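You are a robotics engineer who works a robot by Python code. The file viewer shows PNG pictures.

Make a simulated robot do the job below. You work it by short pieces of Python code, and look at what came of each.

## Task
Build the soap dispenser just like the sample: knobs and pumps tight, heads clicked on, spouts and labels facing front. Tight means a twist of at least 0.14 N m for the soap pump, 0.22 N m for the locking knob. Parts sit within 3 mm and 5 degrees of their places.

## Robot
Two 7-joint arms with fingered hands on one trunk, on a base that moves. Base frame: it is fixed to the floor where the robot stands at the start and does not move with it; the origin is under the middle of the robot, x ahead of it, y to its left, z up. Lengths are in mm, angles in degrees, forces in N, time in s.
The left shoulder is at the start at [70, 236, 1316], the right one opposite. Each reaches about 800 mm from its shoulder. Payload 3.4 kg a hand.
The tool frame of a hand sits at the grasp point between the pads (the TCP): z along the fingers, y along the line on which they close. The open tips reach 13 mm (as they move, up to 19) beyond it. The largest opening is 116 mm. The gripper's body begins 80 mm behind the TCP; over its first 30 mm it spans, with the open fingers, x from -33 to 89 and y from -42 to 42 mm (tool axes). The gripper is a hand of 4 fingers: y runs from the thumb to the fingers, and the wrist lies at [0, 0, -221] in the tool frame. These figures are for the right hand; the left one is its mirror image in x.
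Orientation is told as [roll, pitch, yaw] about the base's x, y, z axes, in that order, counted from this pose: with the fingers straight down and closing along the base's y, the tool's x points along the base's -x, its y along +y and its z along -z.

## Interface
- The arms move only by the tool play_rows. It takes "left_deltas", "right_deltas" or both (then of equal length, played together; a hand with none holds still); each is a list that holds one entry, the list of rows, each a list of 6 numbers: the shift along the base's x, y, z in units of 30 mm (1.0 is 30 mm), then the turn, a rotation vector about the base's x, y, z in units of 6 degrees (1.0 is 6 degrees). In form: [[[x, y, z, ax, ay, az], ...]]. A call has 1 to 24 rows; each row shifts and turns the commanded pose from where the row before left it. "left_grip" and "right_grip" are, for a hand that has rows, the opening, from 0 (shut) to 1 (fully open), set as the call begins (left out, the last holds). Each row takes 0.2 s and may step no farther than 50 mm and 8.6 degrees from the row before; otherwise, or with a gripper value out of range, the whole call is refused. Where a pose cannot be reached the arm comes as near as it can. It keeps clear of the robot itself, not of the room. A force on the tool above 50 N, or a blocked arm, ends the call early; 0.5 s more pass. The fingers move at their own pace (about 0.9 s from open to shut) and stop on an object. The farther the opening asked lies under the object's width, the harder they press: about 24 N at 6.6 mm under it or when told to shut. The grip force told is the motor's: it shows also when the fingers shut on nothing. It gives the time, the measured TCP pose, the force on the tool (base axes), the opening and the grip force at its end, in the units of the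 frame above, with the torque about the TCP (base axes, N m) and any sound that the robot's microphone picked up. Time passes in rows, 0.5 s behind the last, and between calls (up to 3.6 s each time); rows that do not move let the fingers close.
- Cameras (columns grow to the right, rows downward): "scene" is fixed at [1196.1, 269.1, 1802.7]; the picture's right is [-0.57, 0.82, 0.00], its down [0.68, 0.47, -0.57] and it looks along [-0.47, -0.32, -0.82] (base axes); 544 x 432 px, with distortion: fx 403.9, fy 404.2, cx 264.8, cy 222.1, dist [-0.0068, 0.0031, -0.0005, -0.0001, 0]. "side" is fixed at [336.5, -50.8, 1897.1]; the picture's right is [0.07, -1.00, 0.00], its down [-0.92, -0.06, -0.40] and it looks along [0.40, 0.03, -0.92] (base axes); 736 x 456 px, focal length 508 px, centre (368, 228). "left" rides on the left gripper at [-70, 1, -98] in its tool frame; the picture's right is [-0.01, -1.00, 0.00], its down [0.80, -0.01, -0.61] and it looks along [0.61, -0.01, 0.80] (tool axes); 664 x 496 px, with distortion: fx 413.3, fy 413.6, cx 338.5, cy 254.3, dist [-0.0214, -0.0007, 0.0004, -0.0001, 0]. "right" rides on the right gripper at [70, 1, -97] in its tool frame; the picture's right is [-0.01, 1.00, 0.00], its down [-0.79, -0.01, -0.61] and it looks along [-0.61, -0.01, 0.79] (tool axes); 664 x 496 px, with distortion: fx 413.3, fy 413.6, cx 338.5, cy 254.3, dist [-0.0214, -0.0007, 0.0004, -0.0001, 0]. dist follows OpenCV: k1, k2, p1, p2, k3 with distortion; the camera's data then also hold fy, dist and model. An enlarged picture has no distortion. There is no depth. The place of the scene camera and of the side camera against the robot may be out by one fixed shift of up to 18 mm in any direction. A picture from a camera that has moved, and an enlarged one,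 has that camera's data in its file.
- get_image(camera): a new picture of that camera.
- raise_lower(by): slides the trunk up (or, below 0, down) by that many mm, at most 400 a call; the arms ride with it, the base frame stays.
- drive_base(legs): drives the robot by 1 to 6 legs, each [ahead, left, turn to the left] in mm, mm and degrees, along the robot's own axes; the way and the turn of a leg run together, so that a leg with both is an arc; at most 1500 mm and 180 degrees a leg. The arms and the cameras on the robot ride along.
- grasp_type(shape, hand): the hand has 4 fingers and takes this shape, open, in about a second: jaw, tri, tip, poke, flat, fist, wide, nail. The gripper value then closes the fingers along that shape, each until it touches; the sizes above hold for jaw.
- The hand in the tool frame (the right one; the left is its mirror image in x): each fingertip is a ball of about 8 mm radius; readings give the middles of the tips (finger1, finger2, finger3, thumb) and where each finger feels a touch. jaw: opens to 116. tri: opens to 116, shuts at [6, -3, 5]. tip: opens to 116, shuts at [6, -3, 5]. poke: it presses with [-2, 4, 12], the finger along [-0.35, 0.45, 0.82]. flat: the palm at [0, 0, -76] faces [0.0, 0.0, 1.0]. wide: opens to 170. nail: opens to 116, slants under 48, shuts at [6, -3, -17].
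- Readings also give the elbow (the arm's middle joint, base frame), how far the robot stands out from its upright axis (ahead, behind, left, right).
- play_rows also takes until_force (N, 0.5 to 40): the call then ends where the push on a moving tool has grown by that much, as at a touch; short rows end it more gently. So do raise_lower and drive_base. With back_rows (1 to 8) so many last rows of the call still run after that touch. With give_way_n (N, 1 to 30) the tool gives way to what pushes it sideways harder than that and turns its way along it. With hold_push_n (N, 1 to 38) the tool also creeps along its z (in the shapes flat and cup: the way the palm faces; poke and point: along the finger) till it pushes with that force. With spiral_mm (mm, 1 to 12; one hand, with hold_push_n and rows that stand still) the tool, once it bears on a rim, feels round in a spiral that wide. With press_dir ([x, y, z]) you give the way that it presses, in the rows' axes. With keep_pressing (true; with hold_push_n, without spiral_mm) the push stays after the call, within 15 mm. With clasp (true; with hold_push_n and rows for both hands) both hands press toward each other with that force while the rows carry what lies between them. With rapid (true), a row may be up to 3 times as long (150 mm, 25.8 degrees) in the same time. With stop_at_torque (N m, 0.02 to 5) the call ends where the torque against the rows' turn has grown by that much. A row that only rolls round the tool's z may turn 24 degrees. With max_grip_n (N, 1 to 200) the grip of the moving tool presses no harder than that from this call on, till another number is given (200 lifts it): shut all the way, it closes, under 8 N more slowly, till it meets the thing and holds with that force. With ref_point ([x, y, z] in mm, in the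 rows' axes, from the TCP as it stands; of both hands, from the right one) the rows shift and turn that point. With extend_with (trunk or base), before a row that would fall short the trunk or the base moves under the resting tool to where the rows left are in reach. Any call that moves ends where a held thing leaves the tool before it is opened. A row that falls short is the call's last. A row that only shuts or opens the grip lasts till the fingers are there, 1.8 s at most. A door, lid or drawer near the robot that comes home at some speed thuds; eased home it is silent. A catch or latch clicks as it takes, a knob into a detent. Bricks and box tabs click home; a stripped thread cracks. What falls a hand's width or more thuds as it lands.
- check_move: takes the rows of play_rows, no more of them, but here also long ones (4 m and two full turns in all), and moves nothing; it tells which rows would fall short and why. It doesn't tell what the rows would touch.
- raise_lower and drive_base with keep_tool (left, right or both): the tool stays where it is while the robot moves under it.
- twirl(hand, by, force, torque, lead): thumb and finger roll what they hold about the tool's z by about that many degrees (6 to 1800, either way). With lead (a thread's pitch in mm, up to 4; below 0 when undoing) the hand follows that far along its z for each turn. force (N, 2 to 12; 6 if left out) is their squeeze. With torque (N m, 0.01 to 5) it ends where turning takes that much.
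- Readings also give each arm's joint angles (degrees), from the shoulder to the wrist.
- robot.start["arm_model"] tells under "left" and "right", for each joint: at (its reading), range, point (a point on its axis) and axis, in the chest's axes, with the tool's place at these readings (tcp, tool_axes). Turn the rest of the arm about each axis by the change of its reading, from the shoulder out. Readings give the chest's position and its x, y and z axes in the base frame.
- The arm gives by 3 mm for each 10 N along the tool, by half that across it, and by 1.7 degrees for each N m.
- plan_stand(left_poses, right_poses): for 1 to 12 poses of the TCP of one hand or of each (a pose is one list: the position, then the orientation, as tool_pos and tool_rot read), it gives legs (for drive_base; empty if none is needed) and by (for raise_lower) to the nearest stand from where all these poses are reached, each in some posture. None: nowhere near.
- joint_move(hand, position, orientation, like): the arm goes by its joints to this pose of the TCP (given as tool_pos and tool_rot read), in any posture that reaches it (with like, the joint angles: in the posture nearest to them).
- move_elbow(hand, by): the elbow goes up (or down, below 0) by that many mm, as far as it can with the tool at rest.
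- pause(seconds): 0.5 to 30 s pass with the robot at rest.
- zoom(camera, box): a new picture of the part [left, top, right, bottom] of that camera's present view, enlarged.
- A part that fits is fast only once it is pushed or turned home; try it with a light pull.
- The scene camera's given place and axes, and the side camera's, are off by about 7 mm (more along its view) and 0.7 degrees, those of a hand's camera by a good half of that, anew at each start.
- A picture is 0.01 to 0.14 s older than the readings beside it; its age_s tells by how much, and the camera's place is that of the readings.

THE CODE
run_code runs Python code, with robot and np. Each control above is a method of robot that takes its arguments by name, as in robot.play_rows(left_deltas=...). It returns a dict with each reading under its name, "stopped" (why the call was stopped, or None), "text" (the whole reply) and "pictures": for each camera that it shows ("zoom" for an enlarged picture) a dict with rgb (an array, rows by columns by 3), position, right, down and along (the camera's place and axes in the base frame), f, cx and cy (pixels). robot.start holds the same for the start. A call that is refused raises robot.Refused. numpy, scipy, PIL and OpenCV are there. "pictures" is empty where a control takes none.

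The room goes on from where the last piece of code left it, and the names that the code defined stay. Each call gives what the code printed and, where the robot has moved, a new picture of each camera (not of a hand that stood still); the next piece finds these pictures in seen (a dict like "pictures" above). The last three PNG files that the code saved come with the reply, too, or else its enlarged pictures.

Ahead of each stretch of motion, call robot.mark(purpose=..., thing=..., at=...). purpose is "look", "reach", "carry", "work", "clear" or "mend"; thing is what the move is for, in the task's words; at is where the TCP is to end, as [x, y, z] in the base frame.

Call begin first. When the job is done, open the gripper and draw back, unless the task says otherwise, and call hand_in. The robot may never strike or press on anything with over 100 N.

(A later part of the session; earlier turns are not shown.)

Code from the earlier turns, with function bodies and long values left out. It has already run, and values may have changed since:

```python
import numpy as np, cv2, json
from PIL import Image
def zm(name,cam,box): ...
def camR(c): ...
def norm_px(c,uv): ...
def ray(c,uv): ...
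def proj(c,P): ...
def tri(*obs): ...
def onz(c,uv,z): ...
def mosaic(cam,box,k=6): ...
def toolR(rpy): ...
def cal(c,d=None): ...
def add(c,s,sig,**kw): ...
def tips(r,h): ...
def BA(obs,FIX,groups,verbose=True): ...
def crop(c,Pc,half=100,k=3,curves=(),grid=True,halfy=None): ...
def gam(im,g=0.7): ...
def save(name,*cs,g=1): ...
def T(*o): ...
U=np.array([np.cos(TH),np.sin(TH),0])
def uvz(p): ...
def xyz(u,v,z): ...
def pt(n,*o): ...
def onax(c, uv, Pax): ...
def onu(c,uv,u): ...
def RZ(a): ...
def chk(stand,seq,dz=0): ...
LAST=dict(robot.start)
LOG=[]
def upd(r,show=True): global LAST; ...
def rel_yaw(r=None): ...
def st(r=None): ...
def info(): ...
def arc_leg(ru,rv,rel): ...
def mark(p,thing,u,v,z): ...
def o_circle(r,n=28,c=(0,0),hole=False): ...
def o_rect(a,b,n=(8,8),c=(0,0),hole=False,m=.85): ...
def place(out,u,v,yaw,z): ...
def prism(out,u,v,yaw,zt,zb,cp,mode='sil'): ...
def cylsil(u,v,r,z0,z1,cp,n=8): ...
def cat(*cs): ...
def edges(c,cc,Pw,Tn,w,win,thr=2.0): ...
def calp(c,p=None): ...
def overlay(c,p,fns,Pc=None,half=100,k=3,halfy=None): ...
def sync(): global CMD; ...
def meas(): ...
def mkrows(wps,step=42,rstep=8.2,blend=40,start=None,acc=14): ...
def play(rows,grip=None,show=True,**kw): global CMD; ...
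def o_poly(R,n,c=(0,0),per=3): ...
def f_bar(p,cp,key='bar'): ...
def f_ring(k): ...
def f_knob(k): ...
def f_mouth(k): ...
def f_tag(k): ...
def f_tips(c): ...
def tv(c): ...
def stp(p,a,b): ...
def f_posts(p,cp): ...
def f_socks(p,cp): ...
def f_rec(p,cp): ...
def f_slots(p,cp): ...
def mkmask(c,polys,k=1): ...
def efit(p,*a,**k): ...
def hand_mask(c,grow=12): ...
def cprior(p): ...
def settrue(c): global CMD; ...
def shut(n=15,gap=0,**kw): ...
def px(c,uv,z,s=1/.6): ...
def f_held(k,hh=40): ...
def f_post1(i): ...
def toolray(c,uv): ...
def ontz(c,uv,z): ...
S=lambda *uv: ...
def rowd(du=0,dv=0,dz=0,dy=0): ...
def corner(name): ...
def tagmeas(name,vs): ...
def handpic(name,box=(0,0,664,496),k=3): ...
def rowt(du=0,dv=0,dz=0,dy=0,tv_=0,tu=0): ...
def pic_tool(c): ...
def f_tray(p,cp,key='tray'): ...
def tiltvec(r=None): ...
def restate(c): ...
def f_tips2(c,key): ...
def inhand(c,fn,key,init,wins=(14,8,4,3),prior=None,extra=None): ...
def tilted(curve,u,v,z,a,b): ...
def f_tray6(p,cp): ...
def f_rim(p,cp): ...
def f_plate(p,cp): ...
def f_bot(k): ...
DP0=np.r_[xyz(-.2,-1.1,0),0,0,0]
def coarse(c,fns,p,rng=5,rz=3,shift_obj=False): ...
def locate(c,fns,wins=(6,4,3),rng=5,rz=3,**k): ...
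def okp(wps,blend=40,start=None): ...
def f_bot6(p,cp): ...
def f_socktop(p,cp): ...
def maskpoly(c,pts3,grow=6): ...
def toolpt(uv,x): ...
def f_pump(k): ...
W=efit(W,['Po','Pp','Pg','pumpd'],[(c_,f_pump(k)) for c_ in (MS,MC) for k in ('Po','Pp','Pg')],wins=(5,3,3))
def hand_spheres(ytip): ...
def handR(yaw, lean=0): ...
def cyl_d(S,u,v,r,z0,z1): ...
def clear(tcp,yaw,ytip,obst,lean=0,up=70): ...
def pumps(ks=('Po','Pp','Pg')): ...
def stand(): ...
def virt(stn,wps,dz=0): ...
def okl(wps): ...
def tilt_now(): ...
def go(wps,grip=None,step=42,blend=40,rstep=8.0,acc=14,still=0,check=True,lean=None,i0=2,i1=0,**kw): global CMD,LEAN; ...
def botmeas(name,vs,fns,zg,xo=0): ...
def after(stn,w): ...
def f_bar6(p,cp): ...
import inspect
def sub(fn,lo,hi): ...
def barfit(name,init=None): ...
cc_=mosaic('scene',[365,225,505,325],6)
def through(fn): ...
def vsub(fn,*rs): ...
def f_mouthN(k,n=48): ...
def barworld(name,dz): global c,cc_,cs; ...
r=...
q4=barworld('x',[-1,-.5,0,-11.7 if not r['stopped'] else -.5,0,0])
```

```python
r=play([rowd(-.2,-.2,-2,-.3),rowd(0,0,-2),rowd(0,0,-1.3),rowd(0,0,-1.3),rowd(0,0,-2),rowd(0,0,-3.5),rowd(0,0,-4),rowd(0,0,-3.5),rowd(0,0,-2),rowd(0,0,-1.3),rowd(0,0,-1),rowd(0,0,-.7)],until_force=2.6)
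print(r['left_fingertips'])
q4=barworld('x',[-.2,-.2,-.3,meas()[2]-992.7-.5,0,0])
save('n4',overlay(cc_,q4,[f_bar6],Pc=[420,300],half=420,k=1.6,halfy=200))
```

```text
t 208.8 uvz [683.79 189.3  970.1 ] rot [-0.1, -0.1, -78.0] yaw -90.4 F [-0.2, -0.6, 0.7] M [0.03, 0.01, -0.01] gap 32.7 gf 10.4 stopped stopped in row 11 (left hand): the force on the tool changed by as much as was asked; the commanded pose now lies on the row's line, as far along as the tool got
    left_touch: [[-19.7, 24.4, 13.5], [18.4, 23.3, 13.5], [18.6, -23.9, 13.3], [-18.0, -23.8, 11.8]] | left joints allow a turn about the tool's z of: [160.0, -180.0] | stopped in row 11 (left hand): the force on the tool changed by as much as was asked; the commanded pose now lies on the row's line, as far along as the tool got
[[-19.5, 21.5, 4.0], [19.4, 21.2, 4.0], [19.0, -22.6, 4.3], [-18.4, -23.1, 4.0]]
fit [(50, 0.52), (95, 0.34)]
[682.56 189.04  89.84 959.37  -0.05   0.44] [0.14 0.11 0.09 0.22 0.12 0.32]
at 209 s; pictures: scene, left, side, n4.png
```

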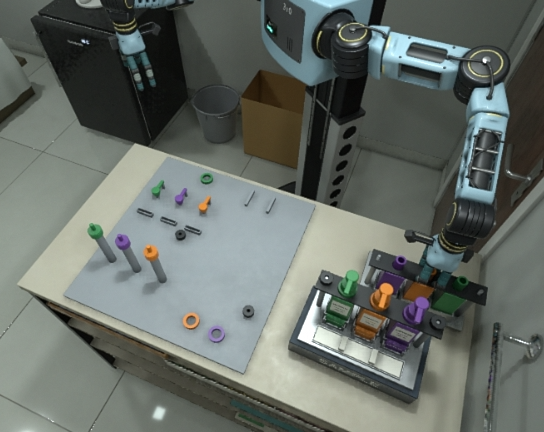

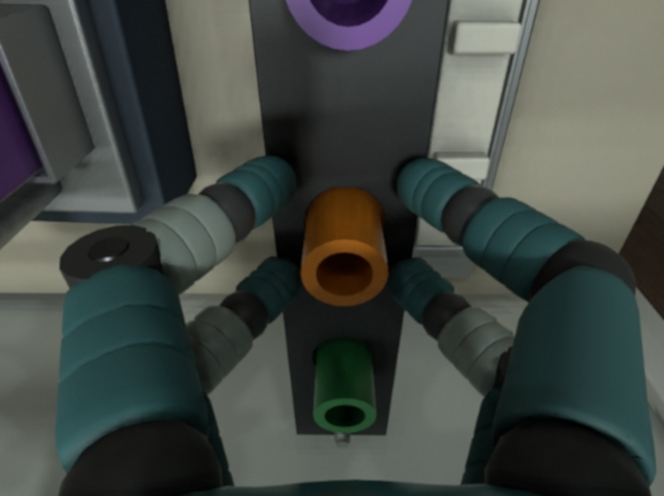

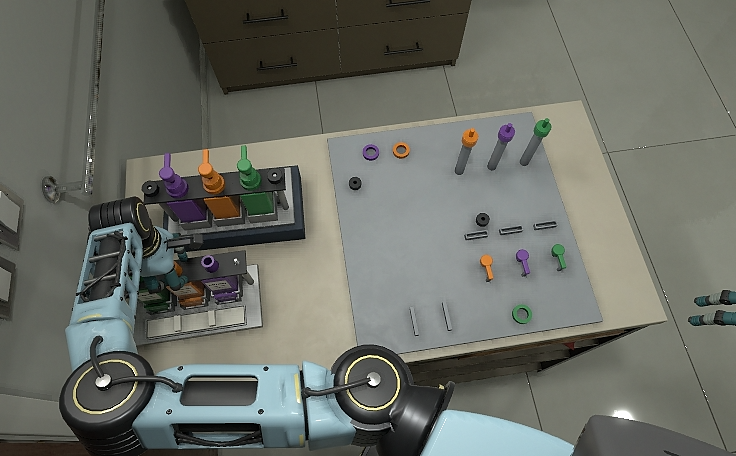

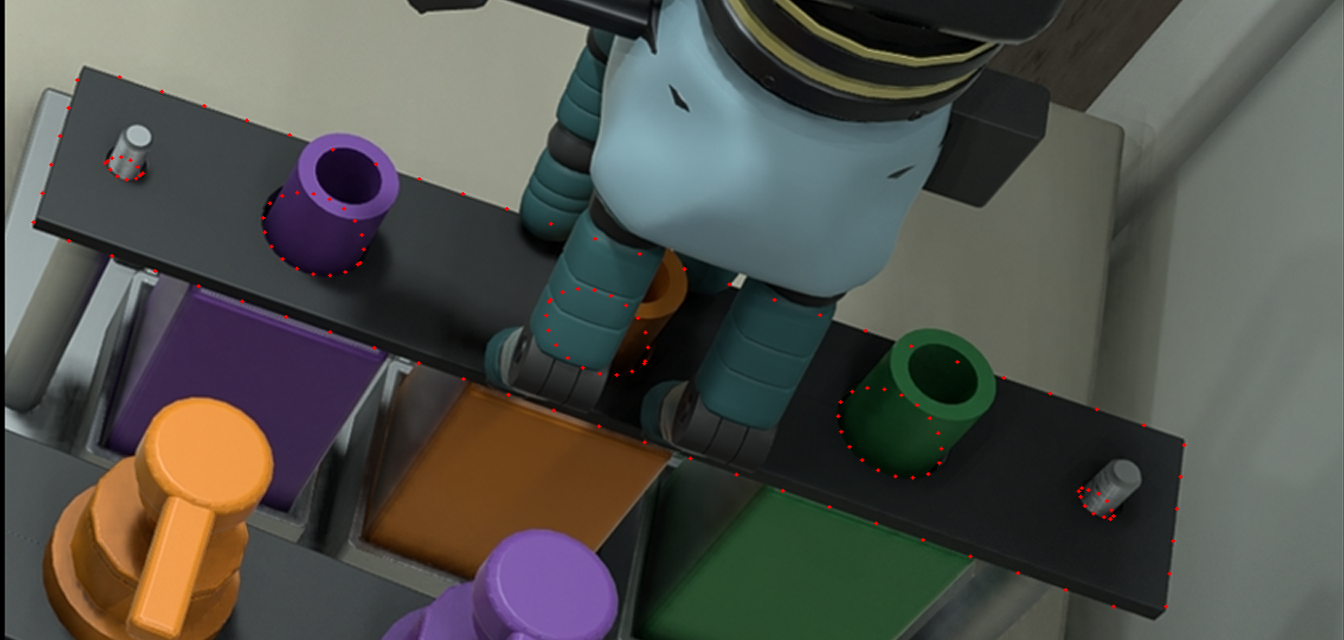

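```python
W['bar']=np.array([682.6,189.0,89.9,959.4])
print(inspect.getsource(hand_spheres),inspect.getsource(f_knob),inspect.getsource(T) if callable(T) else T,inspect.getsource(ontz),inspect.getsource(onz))
a=mosaic('side',[20,150,140,260],6); b=mosaic('scene',[460,300,544,400],6)
save('n1',a,b); A1,B1=a,b
k1s=mosaic('side',[335,165,375,200],6); k1c=mosaic('scene',[230,295,268,328],6)
k2s=mosaic('side',[463,202,503,237],6); k2c=mosaic('scene',[162,218,200,251],6)
ks=mosaic('side',[255,158,295,193],6); kc=mosaic('scene',[307,262,345,295],6)
up=lambda c:cv2.resize(c['rgb'],None,fx=2.4,fy=2.4,interpolation=cv2.INTER_CUBIC)
save('n2',np.vstack([np.hstack([up(k1s),up(k2s),up(ks)]),np.pad(np.hstack([up(k1c),up(k2c),up(kc)]),((0,0),(0,3*(576-547)),(0,0)))]),g=.7)
```

```text
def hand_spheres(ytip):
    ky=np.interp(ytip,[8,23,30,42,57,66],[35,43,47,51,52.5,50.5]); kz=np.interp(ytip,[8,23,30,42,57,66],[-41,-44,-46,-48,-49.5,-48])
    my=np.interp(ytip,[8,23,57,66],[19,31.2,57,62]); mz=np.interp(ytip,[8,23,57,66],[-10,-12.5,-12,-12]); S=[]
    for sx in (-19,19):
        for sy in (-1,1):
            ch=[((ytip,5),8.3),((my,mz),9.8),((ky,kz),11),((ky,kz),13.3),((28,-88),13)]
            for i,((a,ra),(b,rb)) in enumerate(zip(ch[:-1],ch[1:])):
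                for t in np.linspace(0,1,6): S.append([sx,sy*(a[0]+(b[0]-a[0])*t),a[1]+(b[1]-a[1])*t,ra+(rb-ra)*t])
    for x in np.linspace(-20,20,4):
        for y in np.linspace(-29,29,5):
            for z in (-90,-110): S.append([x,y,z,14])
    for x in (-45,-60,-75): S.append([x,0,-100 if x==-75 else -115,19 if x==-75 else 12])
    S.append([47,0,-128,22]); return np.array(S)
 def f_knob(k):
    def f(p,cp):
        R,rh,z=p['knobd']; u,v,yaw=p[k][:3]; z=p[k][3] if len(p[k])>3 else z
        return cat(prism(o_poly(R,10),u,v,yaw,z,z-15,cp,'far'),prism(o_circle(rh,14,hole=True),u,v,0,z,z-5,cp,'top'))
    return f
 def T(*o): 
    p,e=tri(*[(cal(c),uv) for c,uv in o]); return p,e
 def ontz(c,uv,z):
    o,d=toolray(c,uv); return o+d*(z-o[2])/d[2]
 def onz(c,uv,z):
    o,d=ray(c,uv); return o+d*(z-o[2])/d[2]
at 209 s; pictures: n1.png, n2.png
```

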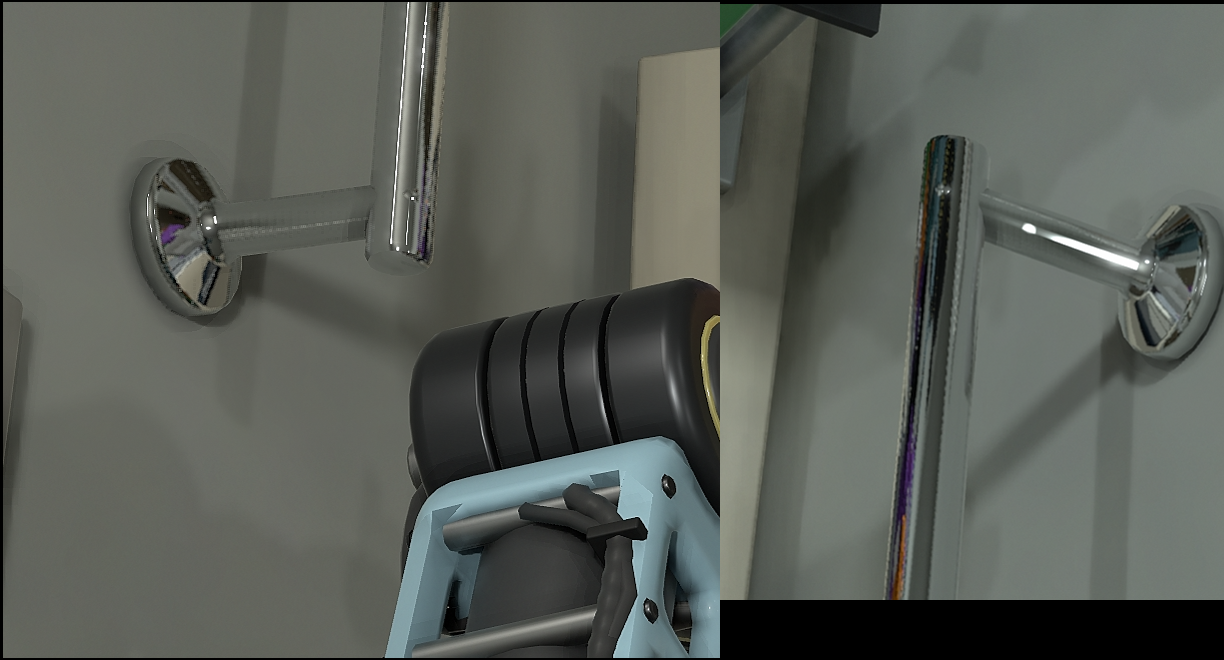

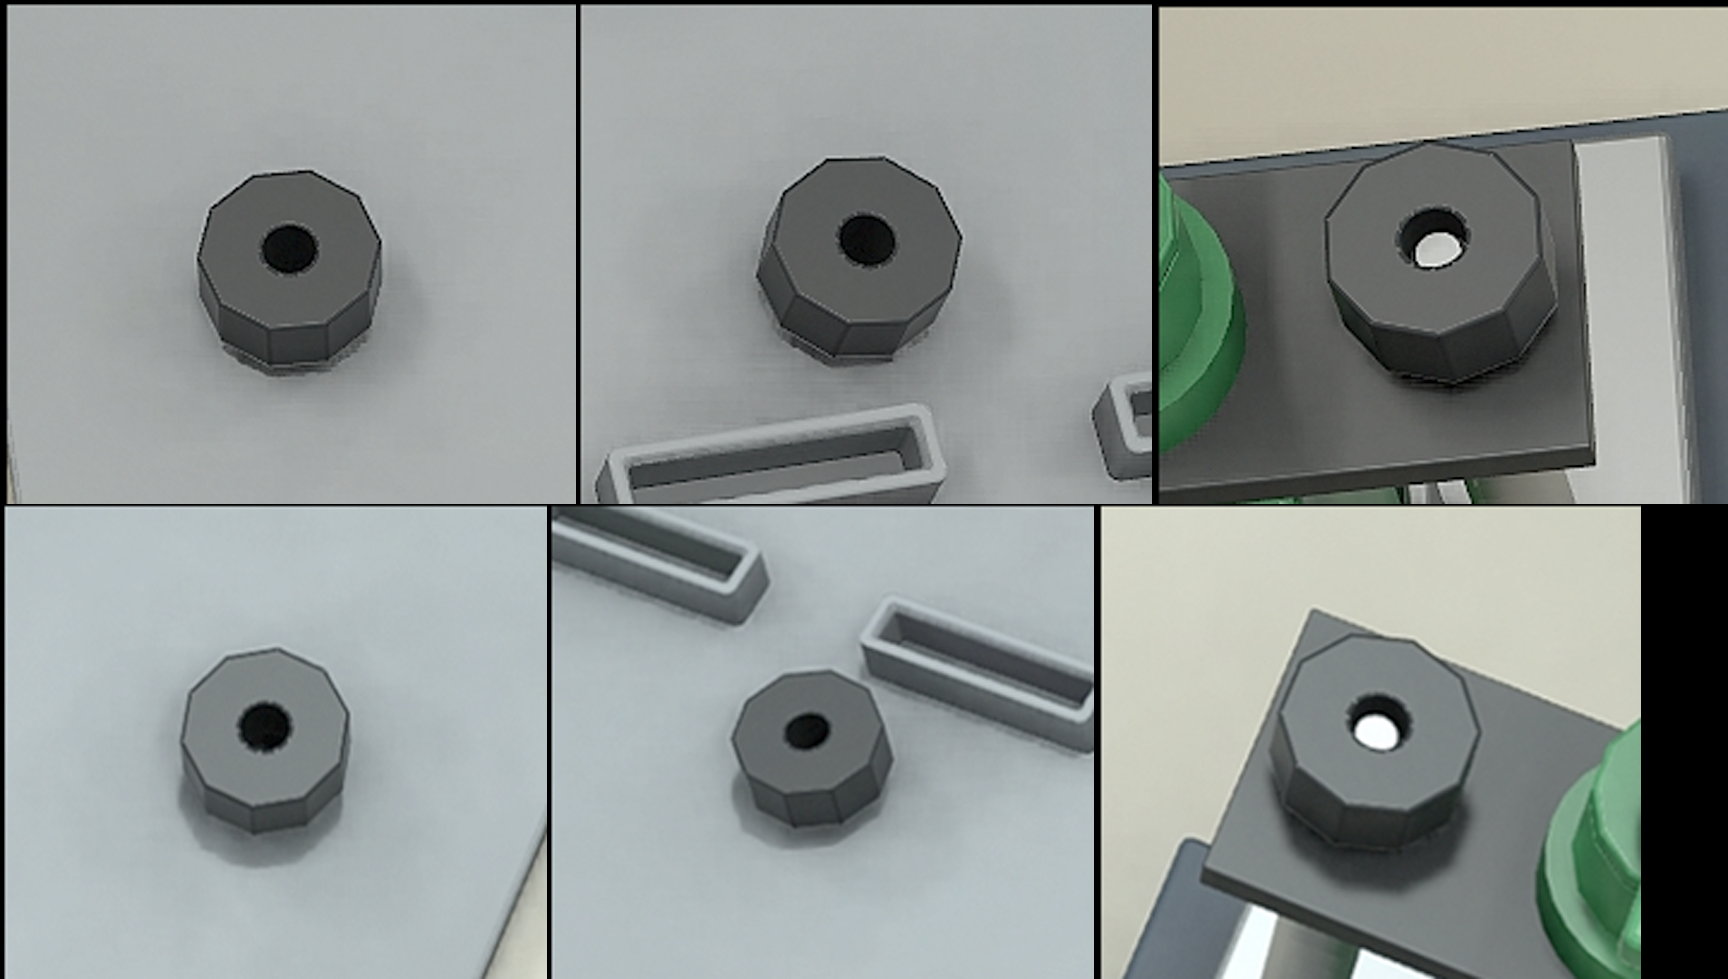

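```python
for o in [((A1,(181,237)),(B1,(455,285))),((A1,(212,229)),(B1,(426,270))),((A1,(398,255)),(B1,(237,150)))]:
    P_,e=T(*o); print(uvz(P_),e)
p=dict(W); p['k1']=np.array([883,-186,0.,847.2]); p['k2']=np.r_[W['k2'][:3],847.2]
best=None
P_,e=T((k1s,(290/2.4,248/2.4)),(k1c,(265/2.4,(726-504)/2.4))); print('k1',uvz(P_),e); p['k1'][:2]=uvz(P_)[:2]
for y0 in (0,9,18,27):
    p['k1'][2]=y0
    q=efit(p,['k1'],[(k1s,f_knob('k1')),(k1c,f_knob('k1'))],wins=(5,3,2),thr=1); print(q['k1'])
q2=efit(p,['k2'],[(k2s,f_knob('k2')),(k2c,f_knob('k2'))],wins=(5,3,2),thr=1); print(q2['k2'])
# j7 against yaw
for s in LOG[-14:]: print(round(rel_yaw(s),1),np.round(uvz(np.array(s['left_tool_pos']))),s['left_joint angles'],s.get("left joints allow a turn about the tool's z of"))
print([ (j['range']) for j in robot.start['arm_model']['left']['joints']] if 'joints' in robot.start['arm_model']['left'] else robot.start['arm_model']['left'])
```

```text
[ 829.2   371.18 1074.54] [0.0, 0.0]
[ 829.14  361.24 1076.91] [0.4, 0.4]
[ 811.53  305.32 1076.99] [0.1, 0.1]
k1 [ 881.99 -186.23  847.23] [0.3, 0.3]
fit [(28, 0.32), (28, 0.27)]
[ 882.04 -186.21   13.21  847.65]
fit [(28, 0.1), (28, 0.28)]
[ 882.03 -186.2    14.8   847.31]
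fit [(28, 0.09), (28, 0.28)]
[ 882.03 -186.2    14.83  847.31]
fit [(28, 0.09), (28, 0.33)]
[ 882.03 -186.2    14.92  847.36]
fit [(27, 0.1), (28, 0.14)]
[ 746.06 -457.67   11.28  847.26]
-172.7 [ 725. -321.  841.] [63.0, 56.9, -92.2, 89.6, 74.5, -65.3, -8.2] [160.0, -180.0]
-172.8 [ 725. -320.  841.] [63.0, 56.8, -92.2, 89.4, 74.7, -65.6, -8.3] [160.0, -180.0]
-172.6 [ 725. -319.  848.] [63.5, 58.1, -91.7, 91.4, 74.7, -66.3, -7.9] [160.0, -180.0]
-175.0 [ 725. -319.  851.] [63.6, 58.3, -91.6, 91.4, 75.0, -66.6, -10.4] [160.0, -180.0]
-175.0 [ 726. -320.  841.] [62.7, 57.2, -91.8, 89.7, 74.6, -65.5, -10.8] [160.0, -180.0]
-175.0 [ 725. -320.  842.] [62.7, 57.3, -91.7, 89.9, 74.6, -65.6, -10.7] [160.0, -180.0]
-175.0 [ 727. -318.  851.] [63.4, 58.2, -91.2, 91.3, 74.9, -66.8, -10.5] [160.0, -180.0]
-175.0 [ 727. -318.  851.] [63.4, 58.2, -91.2, 91.3, 74.9, -66.7, -10.5] None
-90.3 [ 682.  189. 1017.] [75.5, 131.6, -94.1, 90.1, 100.0, -74.9, -5.3] [160.0, -180.0]
-89.8 [ 683.  187. 1008.] [75.7, 130.9, -95.4, 89.8, 99.9, -73.8, -4.6] [160.0, -180.0]
-89.8 [ 683.  191. 1004.] [76.0, 130.5, -96.2, 89.0, 99.9, -73.3, -5.0] [160.0, -180.0]
-89.8 [ 685.  190. 1003.] [75.9, 130.3, -96.2, 88.9, 100.0, -73.3, -4.9] [160.0, -180.0]
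-89.8 [684. 190. 993.] [76.3, 129.8, -98.0, 88.7, 99.8, -71.7, -4.9] [160.0, -180.0]
-90.4 [684. 189. 970.] [77.1, 128.3, -102.1, 87.7, 99.6, -68.3, -5.4] [160.0, -180.0]
{'at': [53.1, 33.23, -37.43, 89.4, 55.79, -115.37, 123.79], 'range': [[-66.0, 170.0], [-23.0, 147.0], [-147.0, 147.0], [2.0, 144.0], [-164.0, 164.0], [-115.0, 115.0], [-172.0, 172.0]], 'point': [[66.0, 169.3, 0.3], [66.0, 236.2, 0.3], [121.0, 281.2, -40.8], [270.6, 371.5, -124.0], [362.4, 338.6, -96.5], [516.9, 234.9, -7.3], [517.2, 234.9, -62.3]], 'axis': [[0.0, -1.0, 0.0001], [0.598, 0.0001, 0.8015], [-0.6705, -0.548, 0.5002], [-0.0146, -0.6643, -0.7473], [-0.7488, 0.5026, -0.4321], [-0.5562, -0.831, -0.0027], [-0.0049, 0.0, 1.0]], 'slides': [False, False, False, False, False, False, False], 'tcp': [518.0, 234.9, -228.7], 'tool_axes': [[-1.0, 0.0001, -0.0049], [0.0001, 1.0, 0.0], [0.0049, 0.0, -1.0]]}
at 209 s; pictures: none, as the robot has not moved
```

```python
W['k1']=q['k1'].copy(); W['k2']=q2['k2'].copy()
A2=mosaic('side',[60,0,130,76],6)
print('elbow',uvz(np.array(LAST['left_elbow'])))
cc2=mosaic('scene',[410,205,500,277],6)
# the earlier crop of the scene camera, hand over the mat
tmp=crop(mosaic('scene',[185,215,265,300],6),[230,250],240,2,halfy=250); tmp['rgb']=np.array(Image.open('/workdir/im/n6.png'))[:,:,:3]; OLD=tmp
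rs=mosaic('scene',[90,0,180,95],6)
save('n1',A2,rs); save('n2',gam(cv2.resize(cc2['rgb'],None,fx=2,fy=2,interpolation=cv2.INTER_CUBIC),.6),gam(OLD['rgb'][:600,200:800],.6))
```

```text
elbow [ 400.37  134.59 1299.5 ]
at 209 s; pictures: n1.png, n2.png
```

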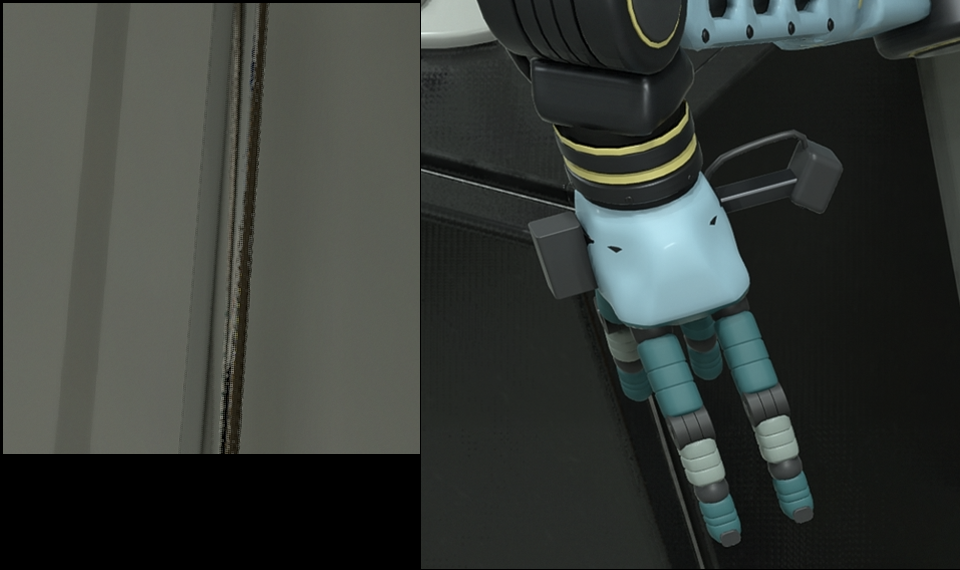

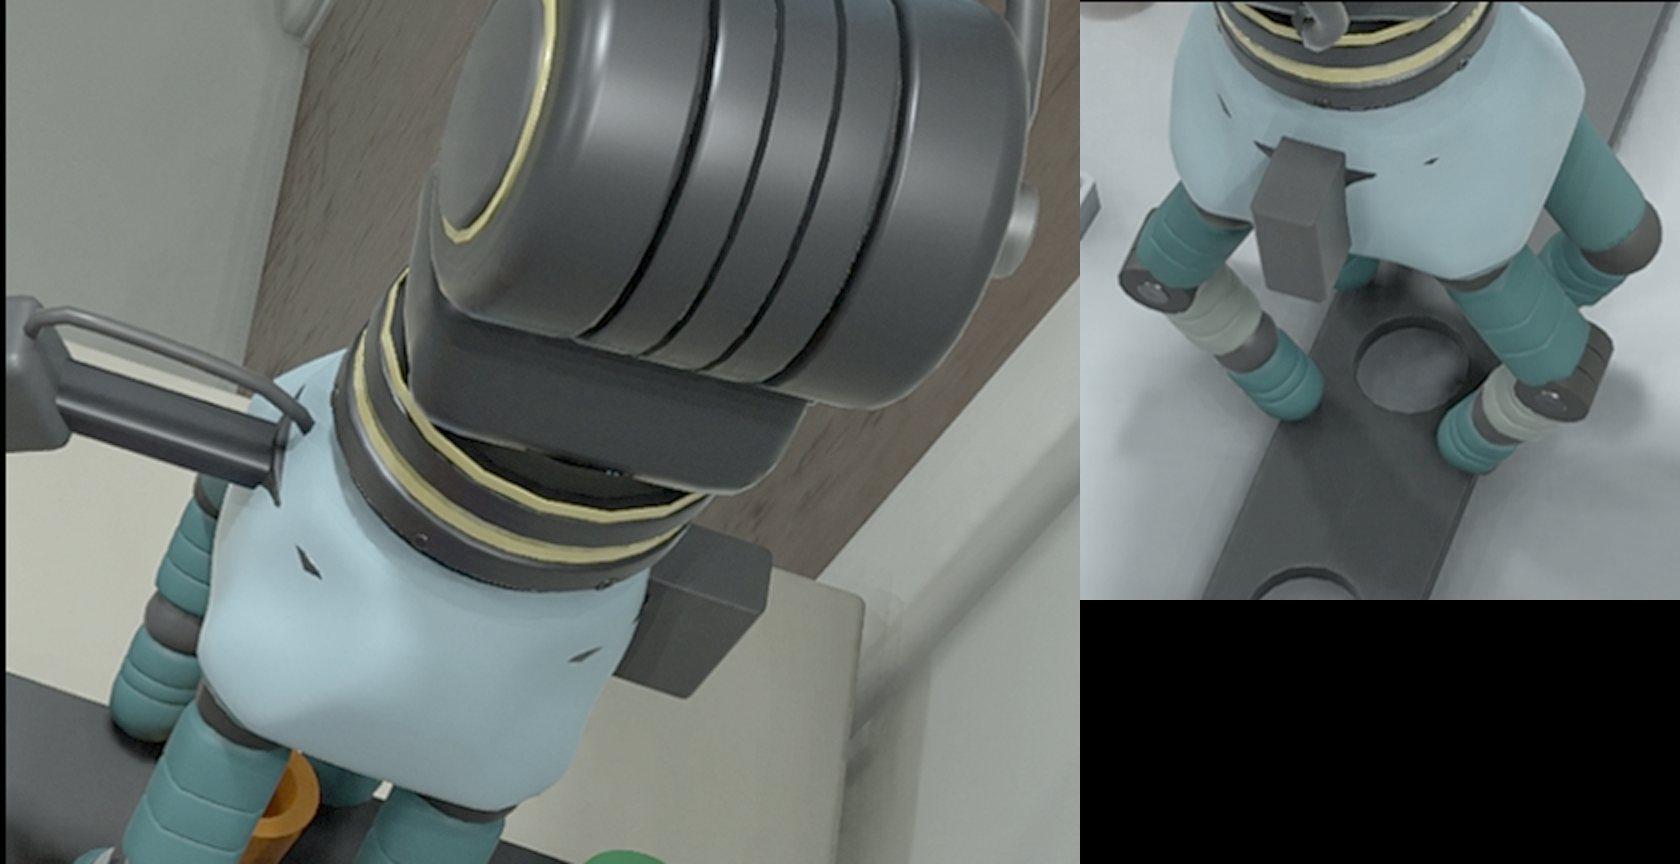

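```python
def tray_(c,uv,tcp,rot):
    o,d=ray(cal(c),uv); R=toolR(rot); return R.T@(o-tcp),R.T@d
def tri2(rs):
    A=sum(np.eye(3)-np.outer(d,d)/(d@d) for o,d in rs); b=sum((np.eye(3)-np.outer(d,d)/(d@d))@o for o,d in rs); P_=np.linalg.solve(A,b)
    return P_,[round(float(np.linalg.norm(np.cross(P_-o,d/np.linalg.norm(d)))),1) for o,d in rs]
t1=xyz(682.4,189.3,971.2); r1=LAST['left_tool_rot']; t0=xyz(725.3,-318.7,851.2); r0=[0,-.3,-162.6]
for a,b in (((765,607),(372,208)),((772,548),(436,220)),((688,697),(387,289))):
    print(tri2([tray_(cc2,(a[0]/2,a[1]/2),t1,r1),tray_(OLD,b,t0,r0)]))
# wall direction from the rail
for c_,uv in ((A2,(232,10)),(A2,(211,450)),(A1,(418,10)),(A1,(400,230))): print(uvz(onz(cal(c_),uv,1077)))
# wrist housing ends
for uv in ((1035,215),(1000,290),(445,150),(905,395)):
    o,d=ray(cal(cc2),(uv[0]/2,uv[1]/2)); s=(682.4-o@U)/(d@U); print(uv,uvz(o+s*d))
```

```text
(array([  48.63,    6.28, -124.93]), [0.3, 0.3])
(array([  47.95,   -6.87, -124.81]), [0.4, 0.4])
(array([ 48.66,   6.29, -93.58]), [0.3, 0.3])
[1278.05  307.77 1077.  ]
[1077.87  304.21 1077.  ]
[ 897.56  304.37 1077.  ]
[ 820.    305.09 1077.  ]
(1035, 215) [ 682.4   233.08 1201.69]
(1000, 290) [ 682.4   236.39 1182.98]
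(445, 150) [ 682.4   154.26 1176.04]
(905, 395) [ 682.4   235.65 1152.11]
at 209 s; pictures: none, as the robot has not moved
```

```python
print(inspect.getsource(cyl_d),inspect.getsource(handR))
def sweep(ytip,ztcp,obs):
    H=hand_spheres(ytip); rad=np.hypot(H[:,0],H[:,1]); z=ztcp-H[:,2]; out=[]
    for d,r_,top in obs:
        dr=np.maximum(np.abs(d-rad)-r_,0); dz=np.maximum(z-top,0); out.append(round(float(np.min(np.hypot(dr,dz)-H[:,3])),1))
    return out
for yt in (11,15,17,19):
    print(yt,[ (zt,sweep(yt,zt,[(48,12,987.3)])[0]) for zt in (976,978,980,984,988,992)],'maxrad',np.max((np.hypot(*hand_spheres(yt)[:-4,:2].T)+hand_spheres(yt)[:-4,3])))
print(stand())
for w in [(882,-186.2,847,-90),(882,-186.2,847,-180),(746,-457.7,847,-90),(682.7,70.8,980,-90),(682.7,306.8,980,-90)]:
    print(w,okl([(690,0,1030,-90),w]))
```

```text
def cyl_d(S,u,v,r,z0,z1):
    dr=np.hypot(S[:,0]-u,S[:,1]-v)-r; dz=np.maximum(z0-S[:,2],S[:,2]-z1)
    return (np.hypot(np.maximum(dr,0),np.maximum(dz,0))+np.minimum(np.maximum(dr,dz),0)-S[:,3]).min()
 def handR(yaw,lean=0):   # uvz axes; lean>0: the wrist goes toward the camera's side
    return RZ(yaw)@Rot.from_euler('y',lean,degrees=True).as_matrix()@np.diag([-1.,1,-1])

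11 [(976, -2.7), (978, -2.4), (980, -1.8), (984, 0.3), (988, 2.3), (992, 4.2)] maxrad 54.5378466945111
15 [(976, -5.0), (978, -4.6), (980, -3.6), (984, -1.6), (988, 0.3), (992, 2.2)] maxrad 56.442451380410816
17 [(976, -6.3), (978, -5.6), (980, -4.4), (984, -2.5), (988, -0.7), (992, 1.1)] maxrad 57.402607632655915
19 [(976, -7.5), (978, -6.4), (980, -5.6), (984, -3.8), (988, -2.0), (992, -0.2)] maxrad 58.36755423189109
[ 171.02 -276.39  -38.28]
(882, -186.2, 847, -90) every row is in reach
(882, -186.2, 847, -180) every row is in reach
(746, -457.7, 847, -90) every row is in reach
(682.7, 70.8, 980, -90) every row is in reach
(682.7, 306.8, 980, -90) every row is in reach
at 209 s; pictures: scene, side
```

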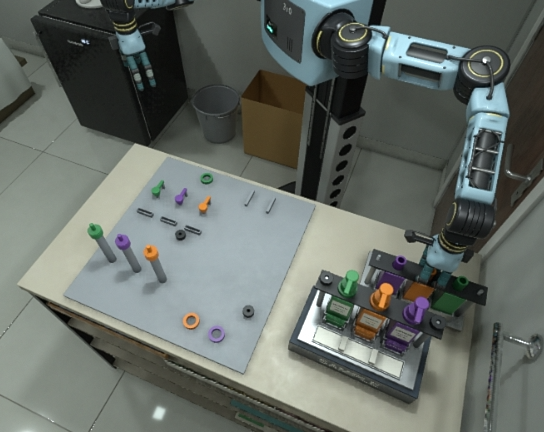

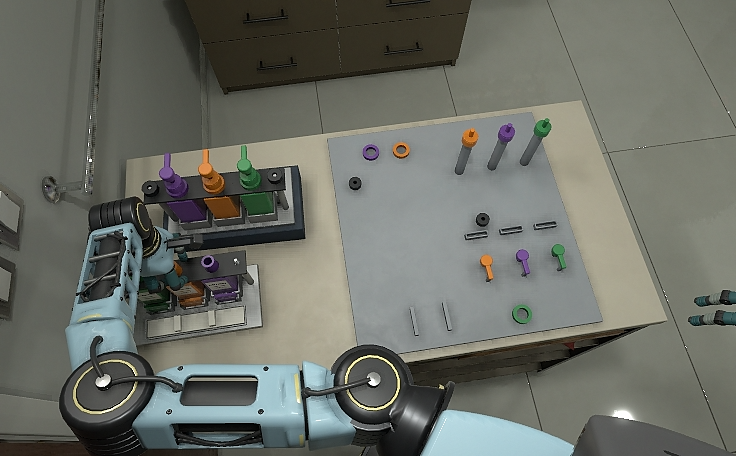

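```python
CMD=np.array([682.5,189.2,971.0,-90.3])
ku,kv=W['k1'][:2]
wps=[(684,185,1012,-90),(700,40,1030,-70),(722,-120,1015,-50),(830,-184,945,-39.2),(ku,kv,905,-39.2),(ku,kv,876,-39.2)]
print(okp(wps))
mark('clear','bar',684,185,1012)
r=play([[0.]*6],grip=42)
print(r['left_fingertips'],r.get('left_touch'))
mark('reach','locking knob',ku,kv,847)
r=go(wps,still=1)
ch=handpic('K1'); hand_mask(ch); 
qq=locate(ch,[f_knob('k1'),f_ring('ringp'),f_ring('ringo')])
save('n5',overlay(ch,W,[f_knob('k1'),f_ring('ringp'),f_ring('ringo')],Pc=[996,744],half=990,k=0.55,halfy=740))
```

```text
every row is in reach
t 209.8 uvz [683.71 189.42 970.1 ] rot [0.0, -0.2, -78.0] yaw -90.4 F [1.2, 0.0, 0.1] M [-0.01, 0.0, 0.0] gap 42.3 gf 0.0 stopped None
    left_mean force: [-0.08, -0.3, 0.08] | left joints allow a turn about the tool's z of: [160.0, -180.0]
[[-18.7, 29.2, 5.9], [18.1, 29.0, 5.0], [18.9, -28.7, 5.6], [-17.3, -29.3, 4.0]] None
t 213.7 uvz [ 882.04 -188.28  874.6 ] rot [-0.1, -0.2, -27.0] yaw -39.4 F [1.0, -0.2, -0.2] M [-0.01, 0.03, 0.02] gap 43.0 gf 0.0 stopped None
    left joints allow a turn about the tool's z of: [250.0, -80.0]
    rows 17 meas-cmd [ 0.01 -2.08 -1.4  -0.18] tilt [-0.1 -0.2]
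fit [(27, 0.23), (0, None), (0, None)]
dp [-0.79  0.06  0.81] [ 0.   -0.01  0.  ] sd [0.36 0.2  0.59 0.15 0.15 0.15]
true TCP [ 880.52 -188.61  875.41  -39.51]
at 214 s; pictures: scene, left, side, n5.png
```

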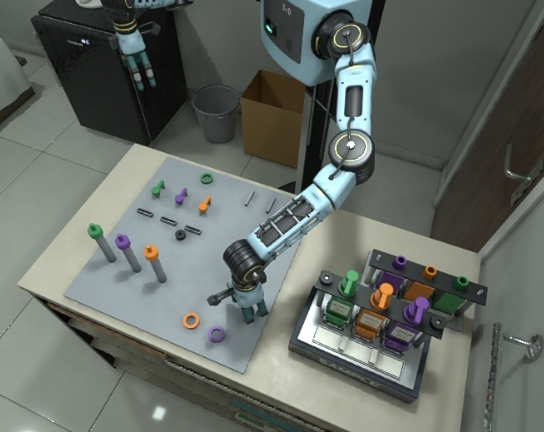

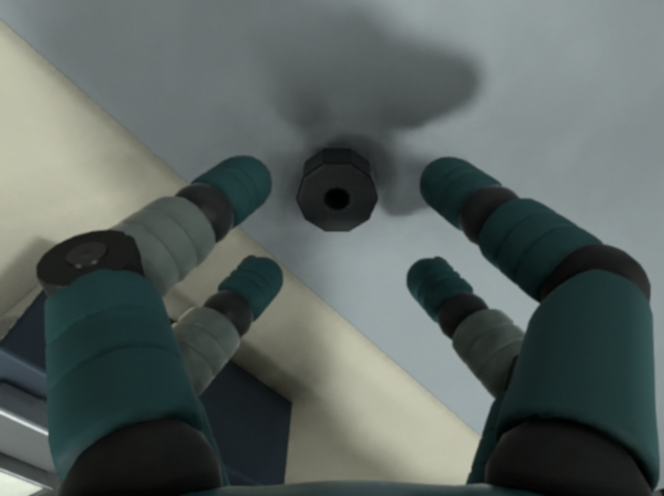

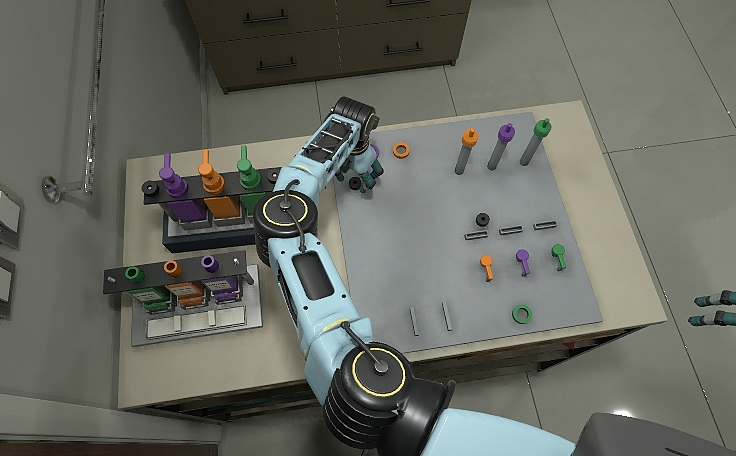

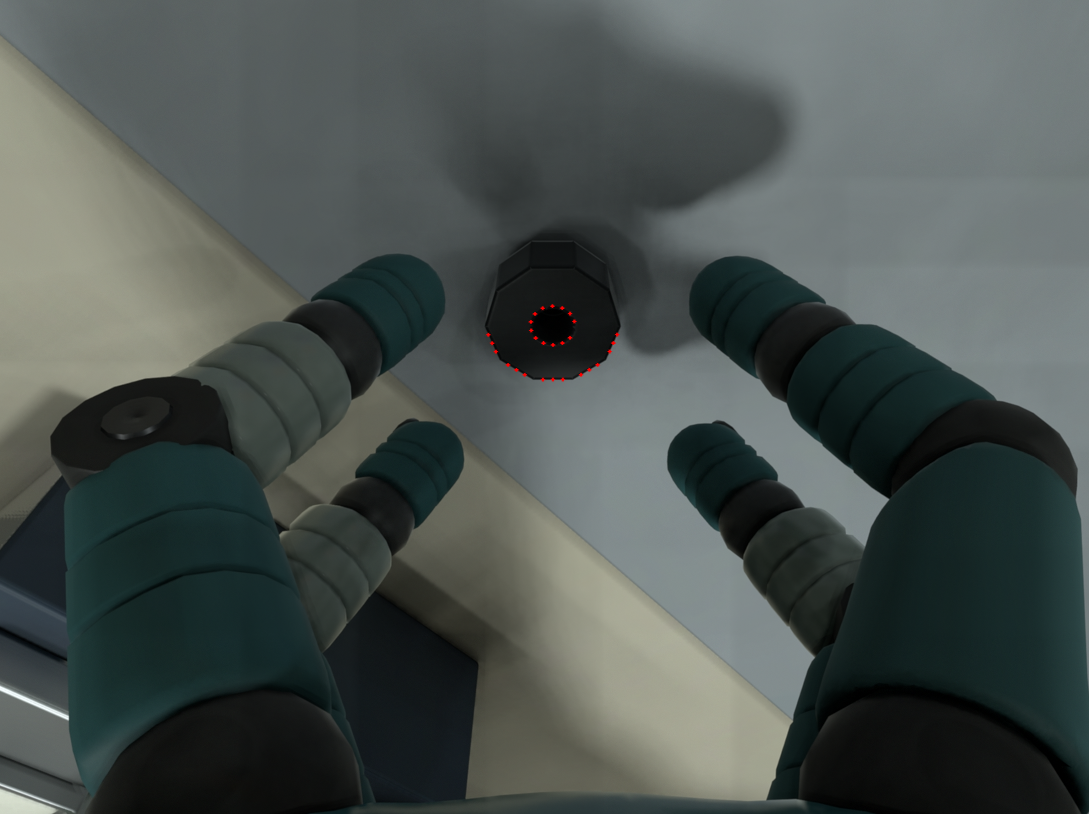

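```python
r=go([(ku,kv,848,-39.2)],grip=27,acc=8,still=1)
r=shut(10)
print(r.get('left_touch'))
ch=handpic('K2'); hand_mask(ch,6); ch['dp']=DP0.copy()
save('n5',overlay(ch,W,[f_knob('k1')],Pc=[1020,700],half=450,k=1.1,halfy=350))
```

```text
t 215.1 uvz [ 884.53 -184.43  847.4 ] rot [-0.2, -0.1, -26.6] yaw -39.0 F [0.5, 0.8, 0.3] M [0.03, 0.0, -0.01] gap 25.1 gf 0.1 stopped None
    left joints allow a turn about the tool's z of: [250.0, -90.0]
    rows 4 meas-cmd [ 2.5   1.78 -0.6   0.22] tilt [-0.2 -0.1]
t 216.6 uvz [ 884.55 -184.33  847.3 ] rot [-0.2, -0.1, -26.6] yaw -39.0 F [0.4, 0.7, 0.4] M [0.01, 0.03, -0.02] gap 5.2 gf 10.1 stopped None
    left_mean force: [0.2, -0.1, 0.24] | left_touch: [[-15.3, 2.2, 3.0], [15.1, 2.2, 3.2], [14.5, -5.5, 4.7], [-14.9, -5.0, 2.7]] | left joints allow a turn about the tool's z of: [250.0, -90.0]
    tips [[-19.5, 3.7, 1.9], [19.0, 5.3, 3.4], [18.4, -6.8, 1.6], [-18.6, -8.0, 2.7]]
[[-15.3, 2.2, 3.0], [15.1, 2.2, 3.2], [14.5, -5.5, 4.7], [-14.9, -5.0, 2.7]]
at 217 s; pictures: scene, left, side, n5.png
```

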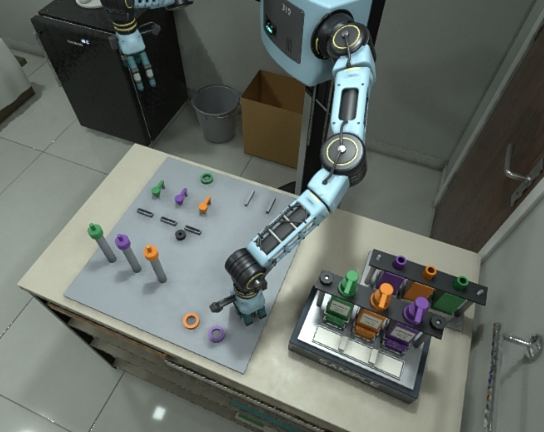

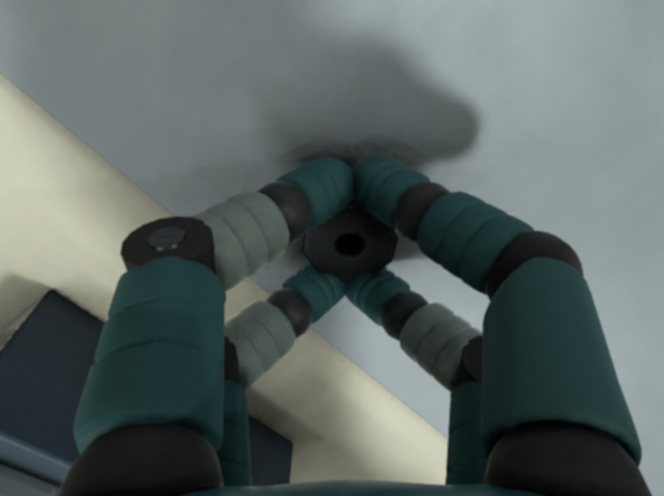

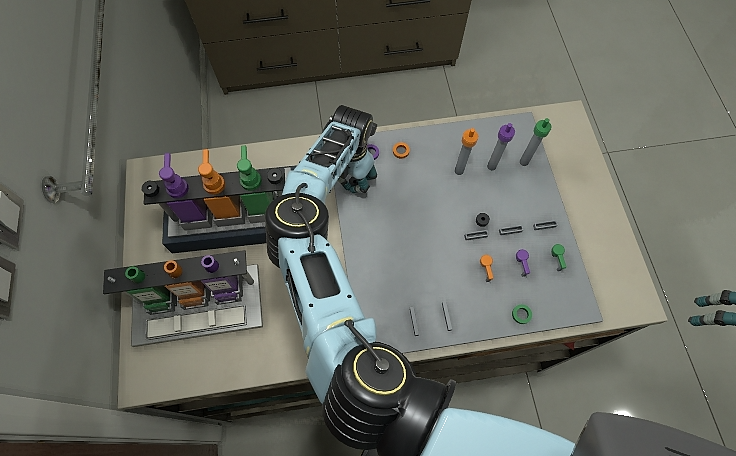

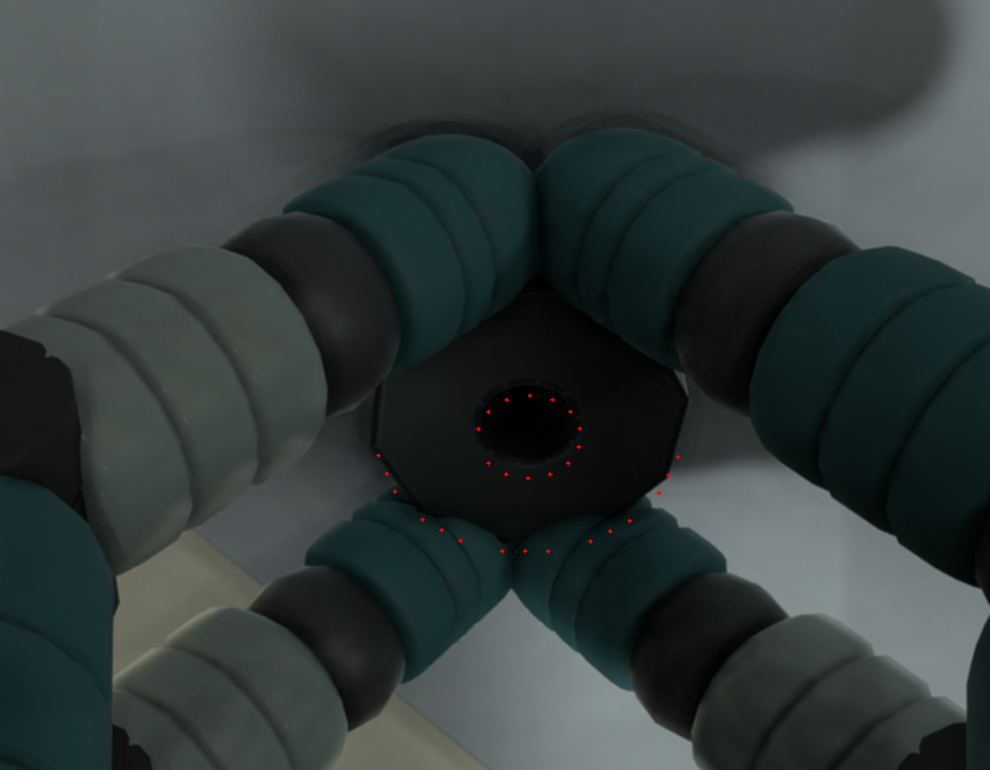

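```python
sync()
pu,pv=682.7,70.8
wps=[(ku,kv,890,-39),(826,-184,955,-25),(718,-120,1022,0),(692,10,1030,40),(pu,pv,1006,60)]
print(okp(wps))
mark('carry','locking knob',pu,pv,990)
r=go(wps,still=2)
print(r['left_fingertips'],r.get('left_touch'),r['left_joint angles'])
ch=handpic('K3'); hand_mask(ch,6); ch['dp']=DP0.copy()
save('n5',overlay(ch,W,[f_bar,f_post1(-1),f_mouth('Mp')],Pc=[996,744],half=990,k=0.55,halfy=740),g=.7)
cs=mosaic('side',[200,225,290,300],6); cc_=mosaic('scene',[350,210,420,280],6); save('n3',gam(cv2.resize(cs['rgb'],None,fx=1.7,fy=1.7),.7),gam(cv2.resize(cc_['rgb'],None,fx=1.8,fy=1.8),.7))
```

```text
every row is in reach
t 220.3 uvz [ 682.23   71.19 1008.7 ] rot [0.0, -0.4, 72.6] yaw 60.2 F [0.1, 0.5, 0.1] M [0.0, -0.04, -0.01] gap 3.9 gf 10.5 stopped None
    left_mean force: [0.73, 0.22, -0.61] | left_touch: [[-14.5, 1.9, 3.3], [12.7, 0.9, 2.4], [14.0, -4.5, 3.6], [-15.4, -5.3, 3.2]] | left joints allow a turn about the tool's z of: [340.0, 0.0]
    rows 18 meas-cmd [-0.47  0.39  2.7   0.22] tilt [-0.  -0.4]
[[-20.2, 3.7, 3.4], [19.4, 2.0, 3.1], [19.3, -5.4, 2.8], [-20.1, -7.5, 3.6]] [[-14.5, 1.9, 3.3], [12.7, 0.9, 2.4], [14.0, -4.5, 3.6], [-15.4, -5.3, 3.2]] [70.1, 130.3, -90.6, 111.6, 96.0, -70.5, 168.6]
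at 220 s; pictures: scene, left, side, n5.png, n3.png
```

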